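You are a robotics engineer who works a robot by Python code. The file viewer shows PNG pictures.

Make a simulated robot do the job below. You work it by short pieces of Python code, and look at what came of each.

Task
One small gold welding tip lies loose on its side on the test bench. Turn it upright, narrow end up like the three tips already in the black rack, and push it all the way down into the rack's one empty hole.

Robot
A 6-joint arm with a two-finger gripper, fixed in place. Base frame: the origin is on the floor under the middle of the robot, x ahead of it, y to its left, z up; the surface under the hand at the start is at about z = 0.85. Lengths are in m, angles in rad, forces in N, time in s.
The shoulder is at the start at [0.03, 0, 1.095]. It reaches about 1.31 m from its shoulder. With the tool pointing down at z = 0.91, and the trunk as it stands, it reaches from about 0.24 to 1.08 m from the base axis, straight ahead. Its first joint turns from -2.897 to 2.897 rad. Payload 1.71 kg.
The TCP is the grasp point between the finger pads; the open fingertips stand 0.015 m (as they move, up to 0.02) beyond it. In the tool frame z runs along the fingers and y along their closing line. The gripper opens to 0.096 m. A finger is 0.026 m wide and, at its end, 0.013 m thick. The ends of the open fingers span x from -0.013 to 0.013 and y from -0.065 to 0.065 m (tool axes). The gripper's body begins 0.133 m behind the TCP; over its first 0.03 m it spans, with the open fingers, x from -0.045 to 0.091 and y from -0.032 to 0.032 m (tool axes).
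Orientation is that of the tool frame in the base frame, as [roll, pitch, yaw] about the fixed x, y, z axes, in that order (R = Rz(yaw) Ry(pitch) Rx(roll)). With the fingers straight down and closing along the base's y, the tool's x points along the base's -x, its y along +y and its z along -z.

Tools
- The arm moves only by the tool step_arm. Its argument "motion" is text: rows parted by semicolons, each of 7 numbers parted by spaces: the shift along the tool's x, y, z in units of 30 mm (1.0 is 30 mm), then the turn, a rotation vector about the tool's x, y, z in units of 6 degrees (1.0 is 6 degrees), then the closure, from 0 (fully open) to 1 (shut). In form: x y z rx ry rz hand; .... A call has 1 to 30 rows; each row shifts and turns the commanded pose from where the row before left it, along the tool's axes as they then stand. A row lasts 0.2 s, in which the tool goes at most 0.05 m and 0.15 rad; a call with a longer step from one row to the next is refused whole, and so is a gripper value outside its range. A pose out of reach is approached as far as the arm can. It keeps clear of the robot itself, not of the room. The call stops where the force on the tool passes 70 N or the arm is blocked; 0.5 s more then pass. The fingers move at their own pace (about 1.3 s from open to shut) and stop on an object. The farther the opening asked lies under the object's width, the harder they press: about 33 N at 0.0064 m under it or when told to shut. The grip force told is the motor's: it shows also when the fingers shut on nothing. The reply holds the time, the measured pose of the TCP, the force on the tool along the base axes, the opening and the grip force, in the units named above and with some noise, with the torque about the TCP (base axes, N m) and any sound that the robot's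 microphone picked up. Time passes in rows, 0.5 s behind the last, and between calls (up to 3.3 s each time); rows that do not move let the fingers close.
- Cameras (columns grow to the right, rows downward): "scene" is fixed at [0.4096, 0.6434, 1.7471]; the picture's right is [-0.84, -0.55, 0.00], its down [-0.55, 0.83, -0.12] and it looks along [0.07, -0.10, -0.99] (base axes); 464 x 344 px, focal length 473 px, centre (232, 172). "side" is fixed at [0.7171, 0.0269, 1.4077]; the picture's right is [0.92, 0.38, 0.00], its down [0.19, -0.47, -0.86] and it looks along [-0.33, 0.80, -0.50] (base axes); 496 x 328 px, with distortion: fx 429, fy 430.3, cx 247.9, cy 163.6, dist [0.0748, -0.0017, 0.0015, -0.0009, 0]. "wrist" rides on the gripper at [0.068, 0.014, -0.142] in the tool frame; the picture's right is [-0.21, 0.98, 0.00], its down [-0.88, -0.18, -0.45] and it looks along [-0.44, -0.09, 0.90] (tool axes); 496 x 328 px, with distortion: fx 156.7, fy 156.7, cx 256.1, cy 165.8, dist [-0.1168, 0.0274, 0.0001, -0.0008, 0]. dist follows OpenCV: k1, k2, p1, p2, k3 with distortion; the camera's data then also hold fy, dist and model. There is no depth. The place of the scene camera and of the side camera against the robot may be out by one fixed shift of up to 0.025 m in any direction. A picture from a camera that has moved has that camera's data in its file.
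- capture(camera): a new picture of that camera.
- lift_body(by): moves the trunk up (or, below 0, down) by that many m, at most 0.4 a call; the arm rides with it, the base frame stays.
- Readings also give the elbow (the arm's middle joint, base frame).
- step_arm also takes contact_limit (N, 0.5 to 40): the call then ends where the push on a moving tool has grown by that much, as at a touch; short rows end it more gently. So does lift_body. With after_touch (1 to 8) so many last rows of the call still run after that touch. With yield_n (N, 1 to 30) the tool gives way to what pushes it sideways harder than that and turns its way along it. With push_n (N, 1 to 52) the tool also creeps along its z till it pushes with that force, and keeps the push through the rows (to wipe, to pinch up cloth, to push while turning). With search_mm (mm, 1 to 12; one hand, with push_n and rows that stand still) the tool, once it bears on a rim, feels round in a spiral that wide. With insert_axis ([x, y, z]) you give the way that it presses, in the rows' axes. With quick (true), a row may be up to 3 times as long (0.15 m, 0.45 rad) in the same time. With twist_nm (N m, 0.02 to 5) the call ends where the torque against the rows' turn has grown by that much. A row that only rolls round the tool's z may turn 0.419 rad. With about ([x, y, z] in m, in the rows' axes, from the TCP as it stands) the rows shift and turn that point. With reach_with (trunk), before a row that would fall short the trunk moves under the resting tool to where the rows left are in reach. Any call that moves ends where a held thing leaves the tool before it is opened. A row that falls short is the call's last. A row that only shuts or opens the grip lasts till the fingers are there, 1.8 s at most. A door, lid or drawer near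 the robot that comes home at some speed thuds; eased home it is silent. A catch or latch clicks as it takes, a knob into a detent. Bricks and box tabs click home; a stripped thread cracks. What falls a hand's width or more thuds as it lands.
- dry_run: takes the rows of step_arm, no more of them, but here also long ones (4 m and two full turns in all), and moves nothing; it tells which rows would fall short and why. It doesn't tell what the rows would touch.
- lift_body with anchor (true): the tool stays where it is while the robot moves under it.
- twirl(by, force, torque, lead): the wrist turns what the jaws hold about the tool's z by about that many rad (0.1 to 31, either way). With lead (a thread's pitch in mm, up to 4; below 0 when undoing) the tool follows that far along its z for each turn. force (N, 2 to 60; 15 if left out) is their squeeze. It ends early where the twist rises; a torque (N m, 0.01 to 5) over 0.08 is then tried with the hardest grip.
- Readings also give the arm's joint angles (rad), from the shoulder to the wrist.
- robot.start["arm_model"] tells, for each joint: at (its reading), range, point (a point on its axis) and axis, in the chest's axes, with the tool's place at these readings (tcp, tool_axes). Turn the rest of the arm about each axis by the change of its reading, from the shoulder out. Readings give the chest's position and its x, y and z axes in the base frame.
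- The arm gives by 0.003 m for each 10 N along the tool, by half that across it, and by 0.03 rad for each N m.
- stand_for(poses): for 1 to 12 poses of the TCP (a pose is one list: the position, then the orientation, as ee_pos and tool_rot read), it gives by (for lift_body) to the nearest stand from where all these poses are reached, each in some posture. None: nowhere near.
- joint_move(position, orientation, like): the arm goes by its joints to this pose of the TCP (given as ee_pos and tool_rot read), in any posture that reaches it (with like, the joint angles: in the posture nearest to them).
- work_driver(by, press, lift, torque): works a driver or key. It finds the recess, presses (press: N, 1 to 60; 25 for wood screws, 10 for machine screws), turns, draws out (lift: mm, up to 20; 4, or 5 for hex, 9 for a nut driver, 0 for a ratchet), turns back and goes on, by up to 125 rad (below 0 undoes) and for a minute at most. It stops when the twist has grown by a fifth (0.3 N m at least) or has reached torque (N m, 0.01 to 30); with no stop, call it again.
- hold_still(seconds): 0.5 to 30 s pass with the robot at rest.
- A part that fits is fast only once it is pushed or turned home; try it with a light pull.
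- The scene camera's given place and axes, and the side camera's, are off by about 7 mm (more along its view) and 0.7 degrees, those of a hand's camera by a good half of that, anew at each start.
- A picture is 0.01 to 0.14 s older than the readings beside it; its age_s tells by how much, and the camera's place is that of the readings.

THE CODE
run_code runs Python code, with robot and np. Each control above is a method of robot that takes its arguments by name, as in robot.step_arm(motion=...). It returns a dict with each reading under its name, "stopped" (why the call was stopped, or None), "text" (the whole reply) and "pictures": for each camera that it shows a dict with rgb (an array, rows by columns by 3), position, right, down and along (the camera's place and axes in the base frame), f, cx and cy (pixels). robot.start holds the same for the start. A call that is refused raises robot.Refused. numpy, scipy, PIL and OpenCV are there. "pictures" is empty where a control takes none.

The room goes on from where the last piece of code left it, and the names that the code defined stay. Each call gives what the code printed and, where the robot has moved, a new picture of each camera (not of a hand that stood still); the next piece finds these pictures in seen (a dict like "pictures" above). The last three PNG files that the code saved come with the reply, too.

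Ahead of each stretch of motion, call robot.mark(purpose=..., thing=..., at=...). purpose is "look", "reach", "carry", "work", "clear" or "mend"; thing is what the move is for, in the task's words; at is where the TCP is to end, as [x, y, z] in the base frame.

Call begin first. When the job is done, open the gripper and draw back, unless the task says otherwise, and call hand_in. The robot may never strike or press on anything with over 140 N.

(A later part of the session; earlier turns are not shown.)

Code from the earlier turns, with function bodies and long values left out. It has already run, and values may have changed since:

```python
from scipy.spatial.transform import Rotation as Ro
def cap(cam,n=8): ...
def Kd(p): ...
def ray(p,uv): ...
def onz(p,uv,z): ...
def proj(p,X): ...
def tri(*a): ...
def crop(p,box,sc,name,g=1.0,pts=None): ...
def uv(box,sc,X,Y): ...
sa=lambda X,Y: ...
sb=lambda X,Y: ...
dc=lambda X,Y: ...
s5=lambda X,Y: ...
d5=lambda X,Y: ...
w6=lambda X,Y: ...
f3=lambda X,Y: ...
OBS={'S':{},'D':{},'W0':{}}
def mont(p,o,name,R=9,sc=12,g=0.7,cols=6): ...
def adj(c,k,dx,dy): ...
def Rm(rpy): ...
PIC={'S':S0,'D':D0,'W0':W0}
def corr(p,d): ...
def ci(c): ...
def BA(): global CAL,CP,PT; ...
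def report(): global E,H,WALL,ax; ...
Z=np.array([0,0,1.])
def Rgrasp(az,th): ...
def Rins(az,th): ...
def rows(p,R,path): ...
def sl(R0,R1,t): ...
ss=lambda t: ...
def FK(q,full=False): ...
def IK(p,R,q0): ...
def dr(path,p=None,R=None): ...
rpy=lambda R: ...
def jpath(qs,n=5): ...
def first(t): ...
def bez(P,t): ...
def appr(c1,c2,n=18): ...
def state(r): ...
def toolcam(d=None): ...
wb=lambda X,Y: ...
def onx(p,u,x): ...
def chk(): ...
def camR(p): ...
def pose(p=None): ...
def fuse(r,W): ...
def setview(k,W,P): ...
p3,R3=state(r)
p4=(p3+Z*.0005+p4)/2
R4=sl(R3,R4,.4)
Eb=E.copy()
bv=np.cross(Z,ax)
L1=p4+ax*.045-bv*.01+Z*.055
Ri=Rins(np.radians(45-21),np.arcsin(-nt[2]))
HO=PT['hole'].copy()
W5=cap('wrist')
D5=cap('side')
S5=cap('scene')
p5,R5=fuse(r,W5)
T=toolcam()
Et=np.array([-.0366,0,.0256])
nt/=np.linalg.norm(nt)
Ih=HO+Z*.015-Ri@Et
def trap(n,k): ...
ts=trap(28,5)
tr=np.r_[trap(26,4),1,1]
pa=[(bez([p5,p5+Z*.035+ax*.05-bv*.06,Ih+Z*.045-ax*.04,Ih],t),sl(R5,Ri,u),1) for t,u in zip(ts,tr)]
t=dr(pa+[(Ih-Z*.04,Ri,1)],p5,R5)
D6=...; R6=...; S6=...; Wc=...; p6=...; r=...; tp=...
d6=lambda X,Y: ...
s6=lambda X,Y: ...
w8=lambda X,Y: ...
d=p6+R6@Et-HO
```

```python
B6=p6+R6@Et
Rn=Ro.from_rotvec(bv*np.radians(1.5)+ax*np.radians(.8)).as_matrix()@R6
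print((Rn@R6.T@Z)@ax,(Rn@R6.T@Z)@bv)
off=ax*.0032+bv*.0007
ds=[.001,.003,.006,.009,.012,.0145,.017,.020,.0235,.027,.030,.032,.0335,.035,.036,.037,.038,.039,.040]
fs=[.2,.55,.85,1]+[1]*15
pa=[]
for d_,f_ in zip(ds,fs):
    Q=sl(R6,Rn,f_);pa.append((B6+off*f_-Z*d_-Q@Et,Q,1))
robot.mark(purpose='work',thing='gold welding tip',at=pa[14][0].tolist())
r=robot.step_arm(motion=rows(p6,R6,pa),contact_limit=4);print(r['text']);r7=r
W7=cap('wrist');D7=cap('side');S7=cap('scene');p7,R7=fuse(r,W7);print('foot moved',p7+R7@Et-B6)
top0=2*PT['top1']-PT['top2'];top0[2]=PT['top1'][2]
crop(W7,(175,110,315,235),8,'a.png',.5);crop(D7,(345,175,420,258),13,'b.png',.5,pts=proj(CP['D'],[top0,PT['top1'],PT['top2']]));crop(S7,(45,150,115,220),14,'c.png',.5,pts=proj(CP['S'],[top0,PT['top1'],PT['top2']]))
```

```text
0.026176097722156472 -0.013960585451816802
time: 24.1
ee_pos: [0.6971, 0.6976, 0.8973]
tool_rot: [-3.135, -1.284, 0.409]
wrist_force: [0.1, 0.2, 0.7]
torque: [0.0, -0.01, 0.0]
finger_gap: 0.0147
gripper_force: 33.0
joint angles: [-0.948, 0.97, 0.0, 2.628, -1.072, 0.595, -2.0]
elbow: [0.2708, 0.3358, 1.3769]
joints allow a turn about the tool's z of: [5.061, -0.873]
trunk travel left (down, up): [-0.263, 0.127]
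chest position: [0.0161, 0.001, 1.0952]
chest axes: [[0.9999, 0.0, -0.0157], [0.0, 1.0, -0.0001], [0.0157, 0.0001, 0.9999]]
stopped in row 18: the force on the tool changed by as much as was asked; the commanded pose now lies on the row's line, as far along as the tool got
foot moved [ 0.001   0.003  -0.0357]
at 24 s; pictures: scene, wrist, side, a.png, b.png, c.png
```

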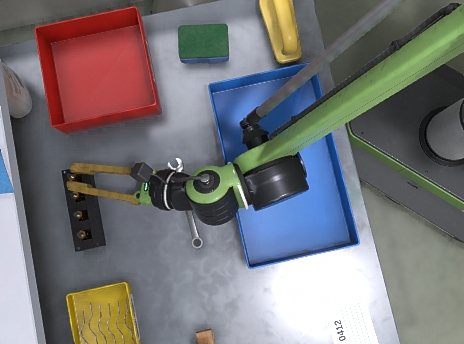

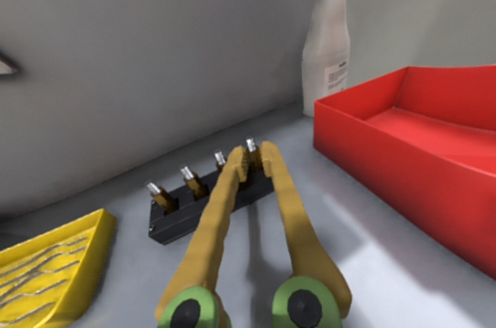

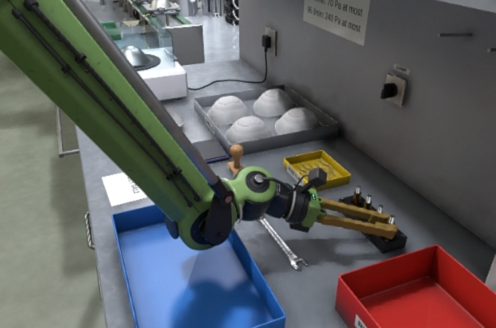

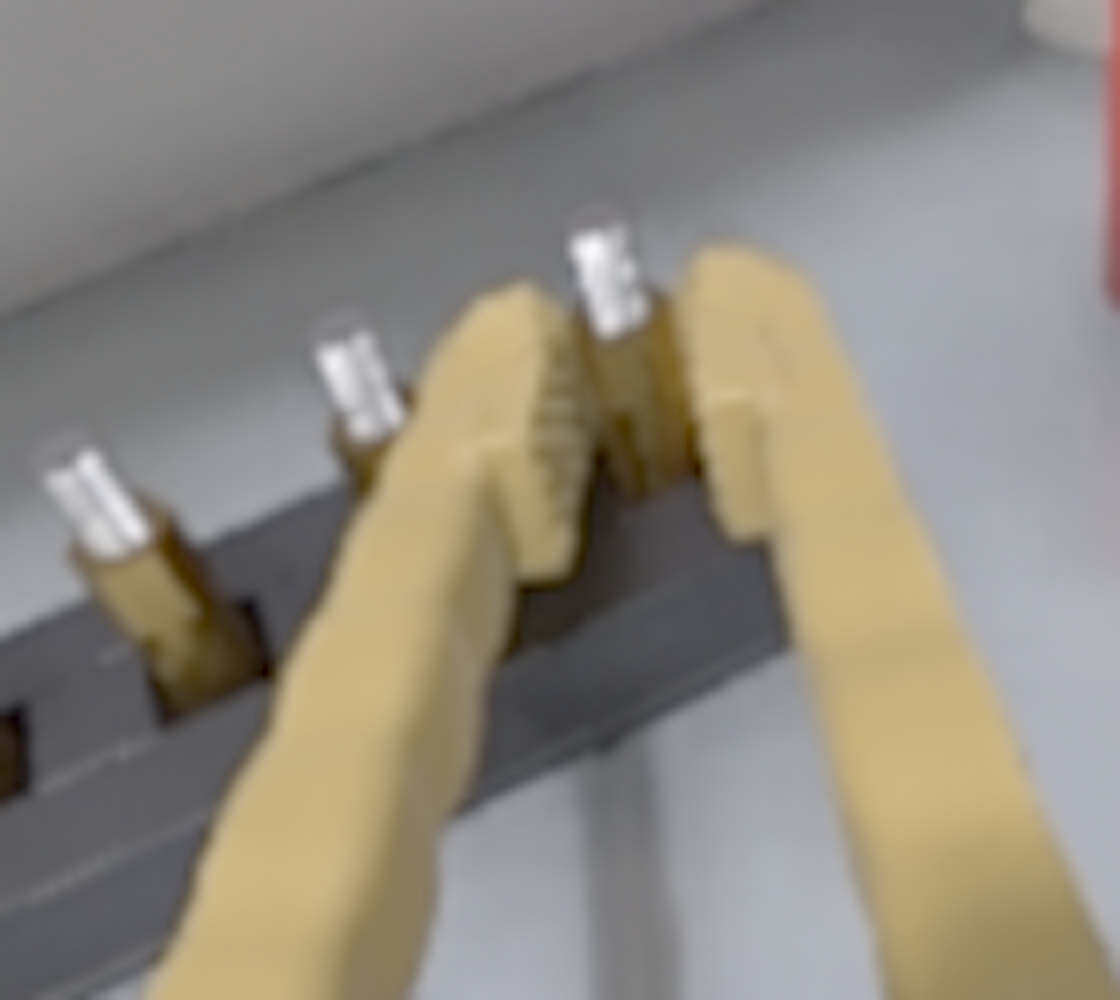

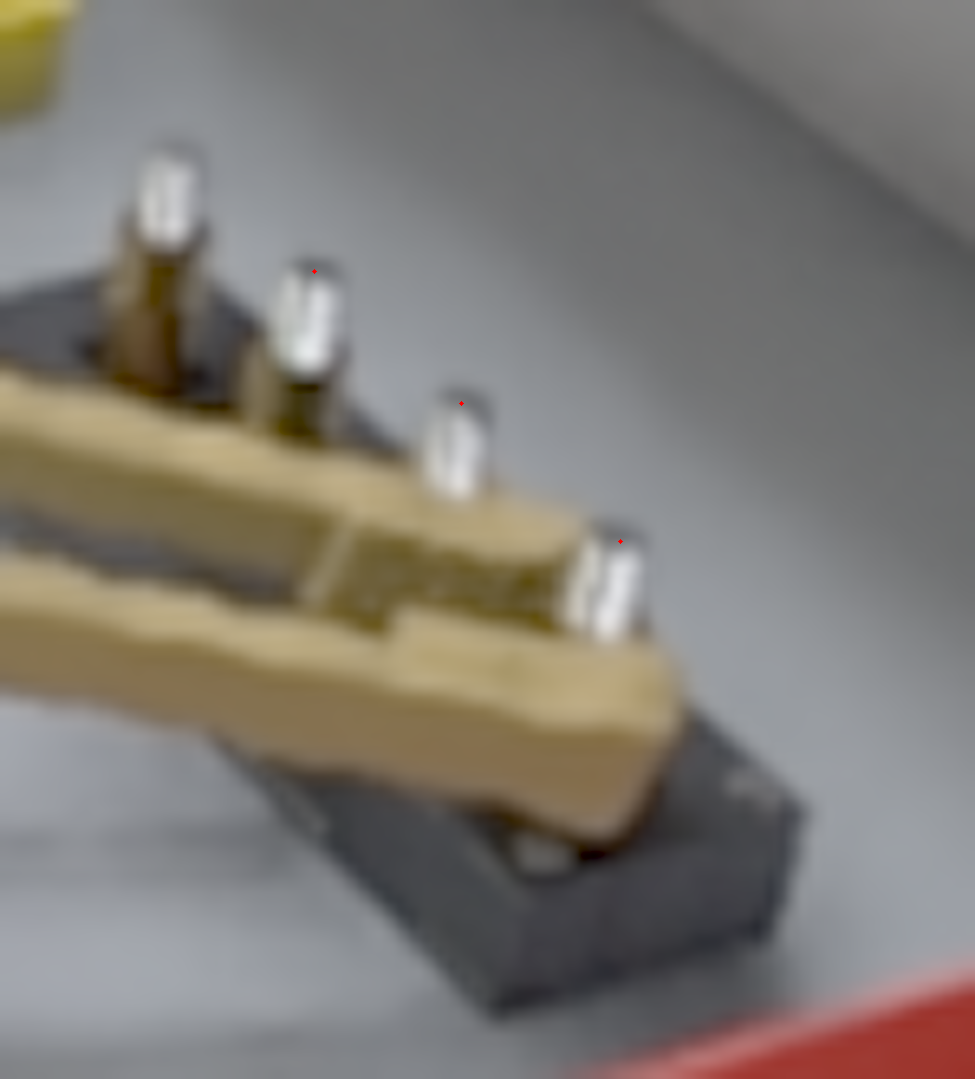

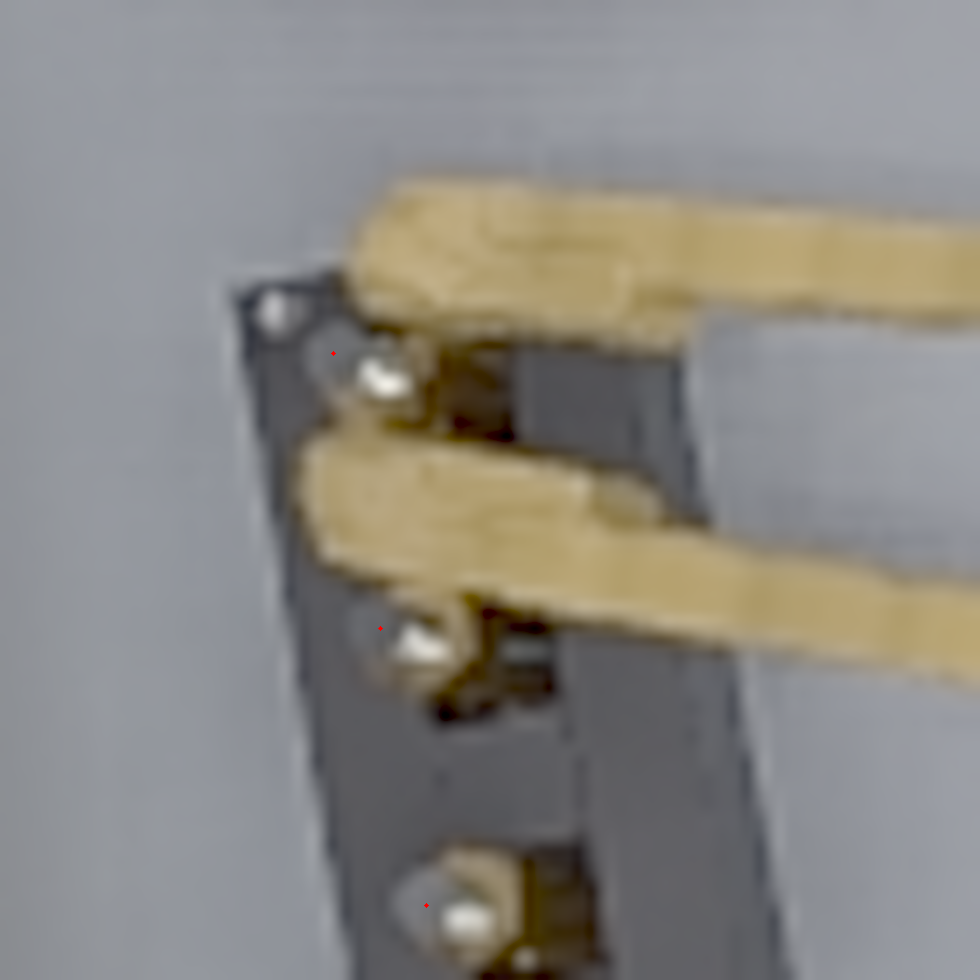

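```python
zt=R7[:,2]
End=p7-zt*.10+Z*.07
robot.mark(purpose='clear',thing='gold welding tip',at=End.tolist())
r=robot.step_arm(motion='0 0 0 0 0 0 0.79; 0 0 0 0 0 0 0.79');print(r['text'])
if r['finger_gap']>.0175 and r['gripper_force']<3:
    pa=[]
    for t in trap(14,4):
        q=bez([p7,p7-zt*.05,End-Z*.04+zt*.015,End],t);bk=(p7-q)@zt
        pa.append((q,R7,.79 if bk<.05 else max(0,pa[-1][2]-.14)))
    print(dr(pa,p7,R7))
    r=robot.step_arm(motion=rows(p7,R7,pa));print(r['text'])
W8=cap('wrist');D8=cap('side');S8=cap('scene')
crop(W8,(175,130,335,235),7,'a.png',.5);crop(D8,(335,175,420,258),12,'b.png',.5,pts=proj(CP['D'],[top0,PT['top1'],PT['top2']]));crop(S8,(50,155,120,260),10,'c.png',.5,pts=proj(CP['S'],[top0,PT['top1'],PT['top2']]))
```

```text
time: 24.9
ee_pos: [0.6968, 0.6978, 0.8973]
tool_rot: [-3.135, -1.284, 0.407]
wrist_force: [0.9, -0.7, 1.1]
mean force: [0.1, 0.14, -0.22]
torque: [0.01, -0.01, 0.01]
finger_gap: 0.0201
gripper_force: 0.1
joint angles: [-0.949, 0.97, 0.0, 2.628, -1.07, 0.595, -2.0]
elbow: [0.2708, 0.3358, 1.3769]
joints allow a turn about the tool's z of: [5.061, -0.873]
trunk travel left (down, up): [-0.263, 0.127]
chest position: [0.0161, 0.001, 1.0953]
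chest axes: [[0.9999, 0.0, -0.0157], [0.0, 1.0, -0.0001], [0.0157, 0.0001, 0.9999]]
every row is in reach
time: 28.0
ee_pos: [0.609, 0.657, 0.9961]
tool_rot: [-3.141, -1.286, 0.42]
wrist_force: [0.5, 0.5, -0.1]
torque: [0.02, -0.01, 0.0]
finger_gap: 0.0958
gripper_force: 0.1
joint angles: [-1.023, 0.712, 0.0, 2.621, -1.117, 0.66, -1.946]
elbow: [0.1956, 0.2774, 1.4738]
joints allow a turn about the tool's z of: [4.887, -1.047]
trunk travel left (down, up): [-0.263, 0.127]
chest position: [0.0161, 0.001, 1.0952]
chest axes: [[0.9999, 0.0, -0.0157], [0.0, 1.0, -0.0002], [0.0157, 0.0002, 0.9999]]
at 28 s; pictures: scene, wrist, side, a.png, b.png, c.png
```

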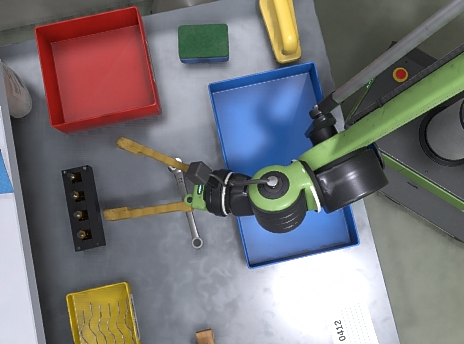

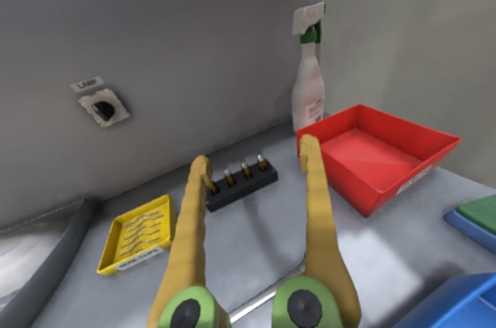

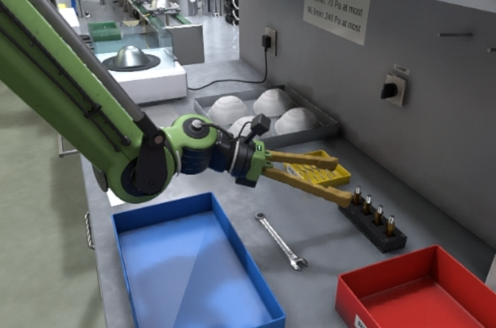

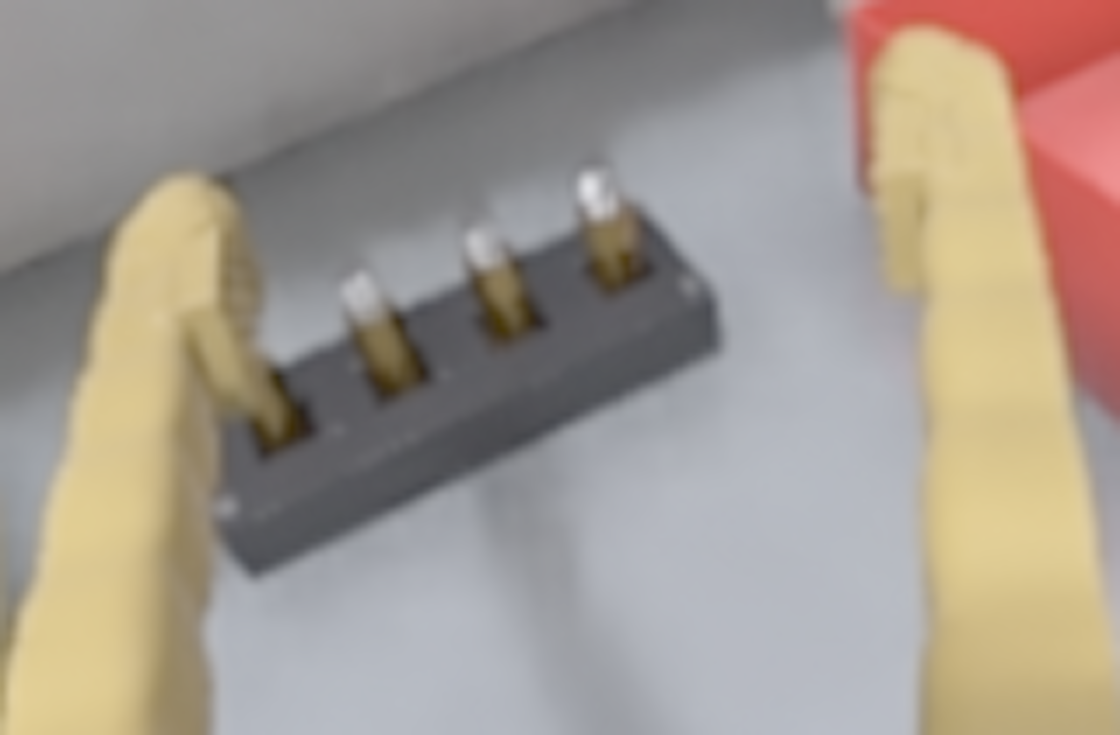

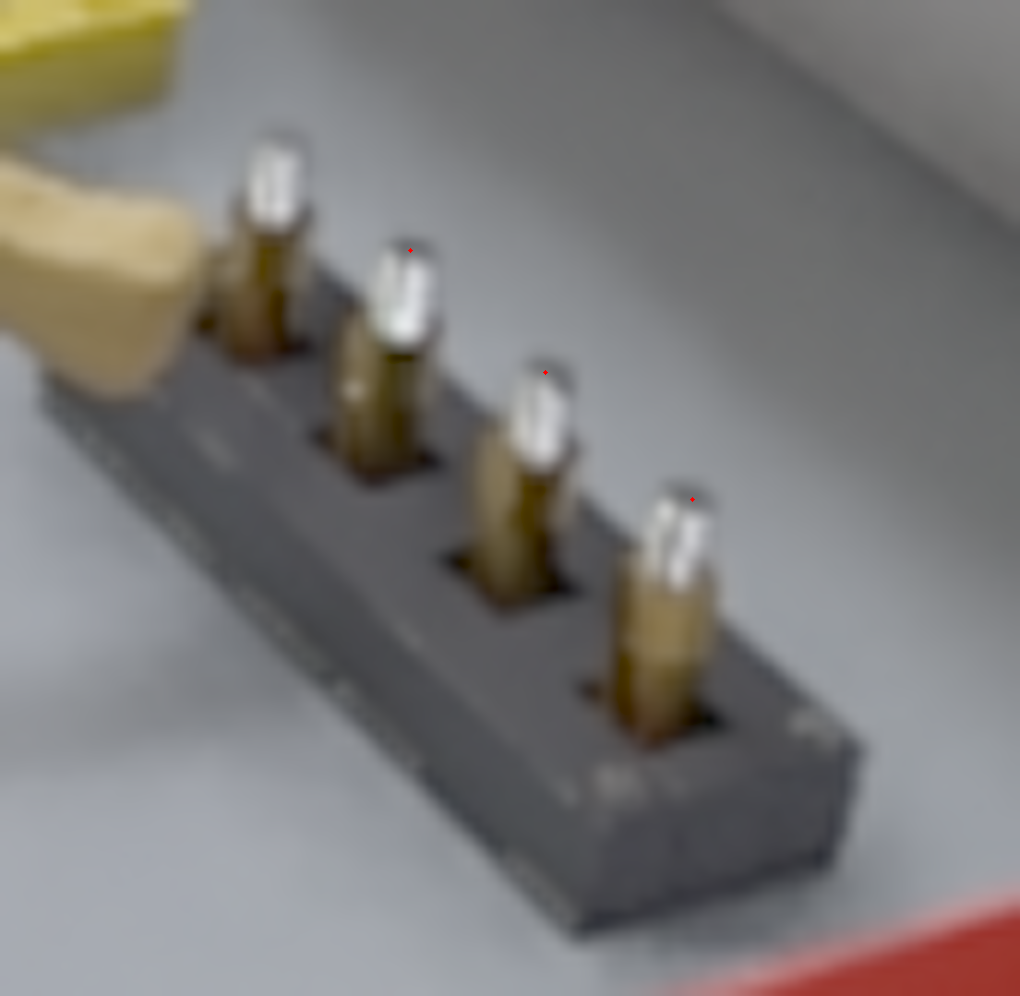

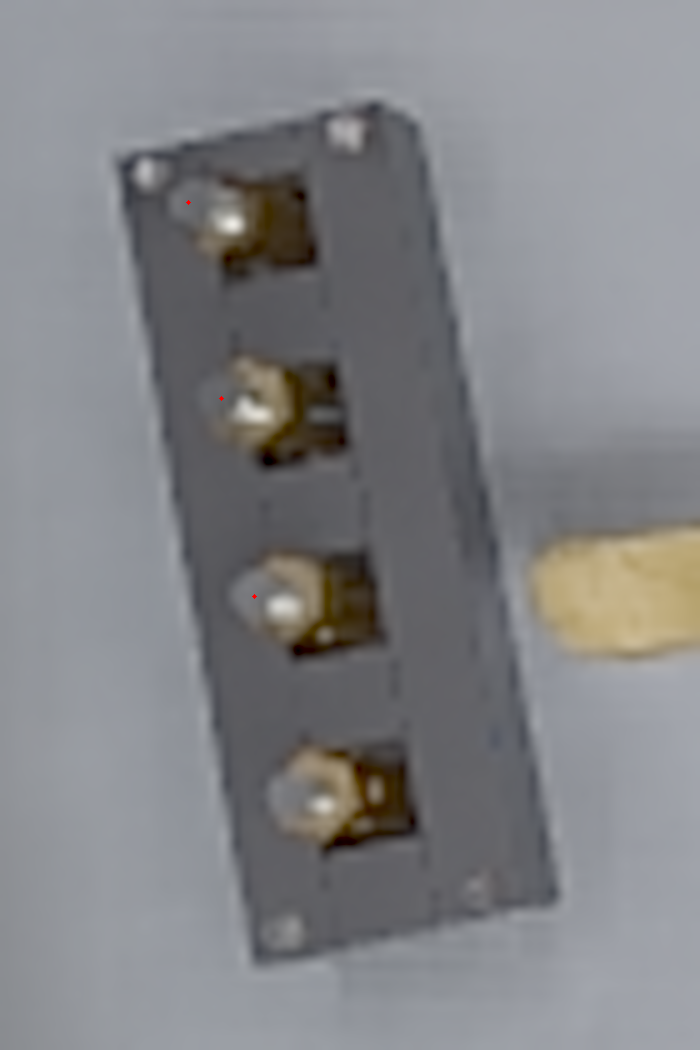

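Request:
hand_in()

```text
Handed in.
```

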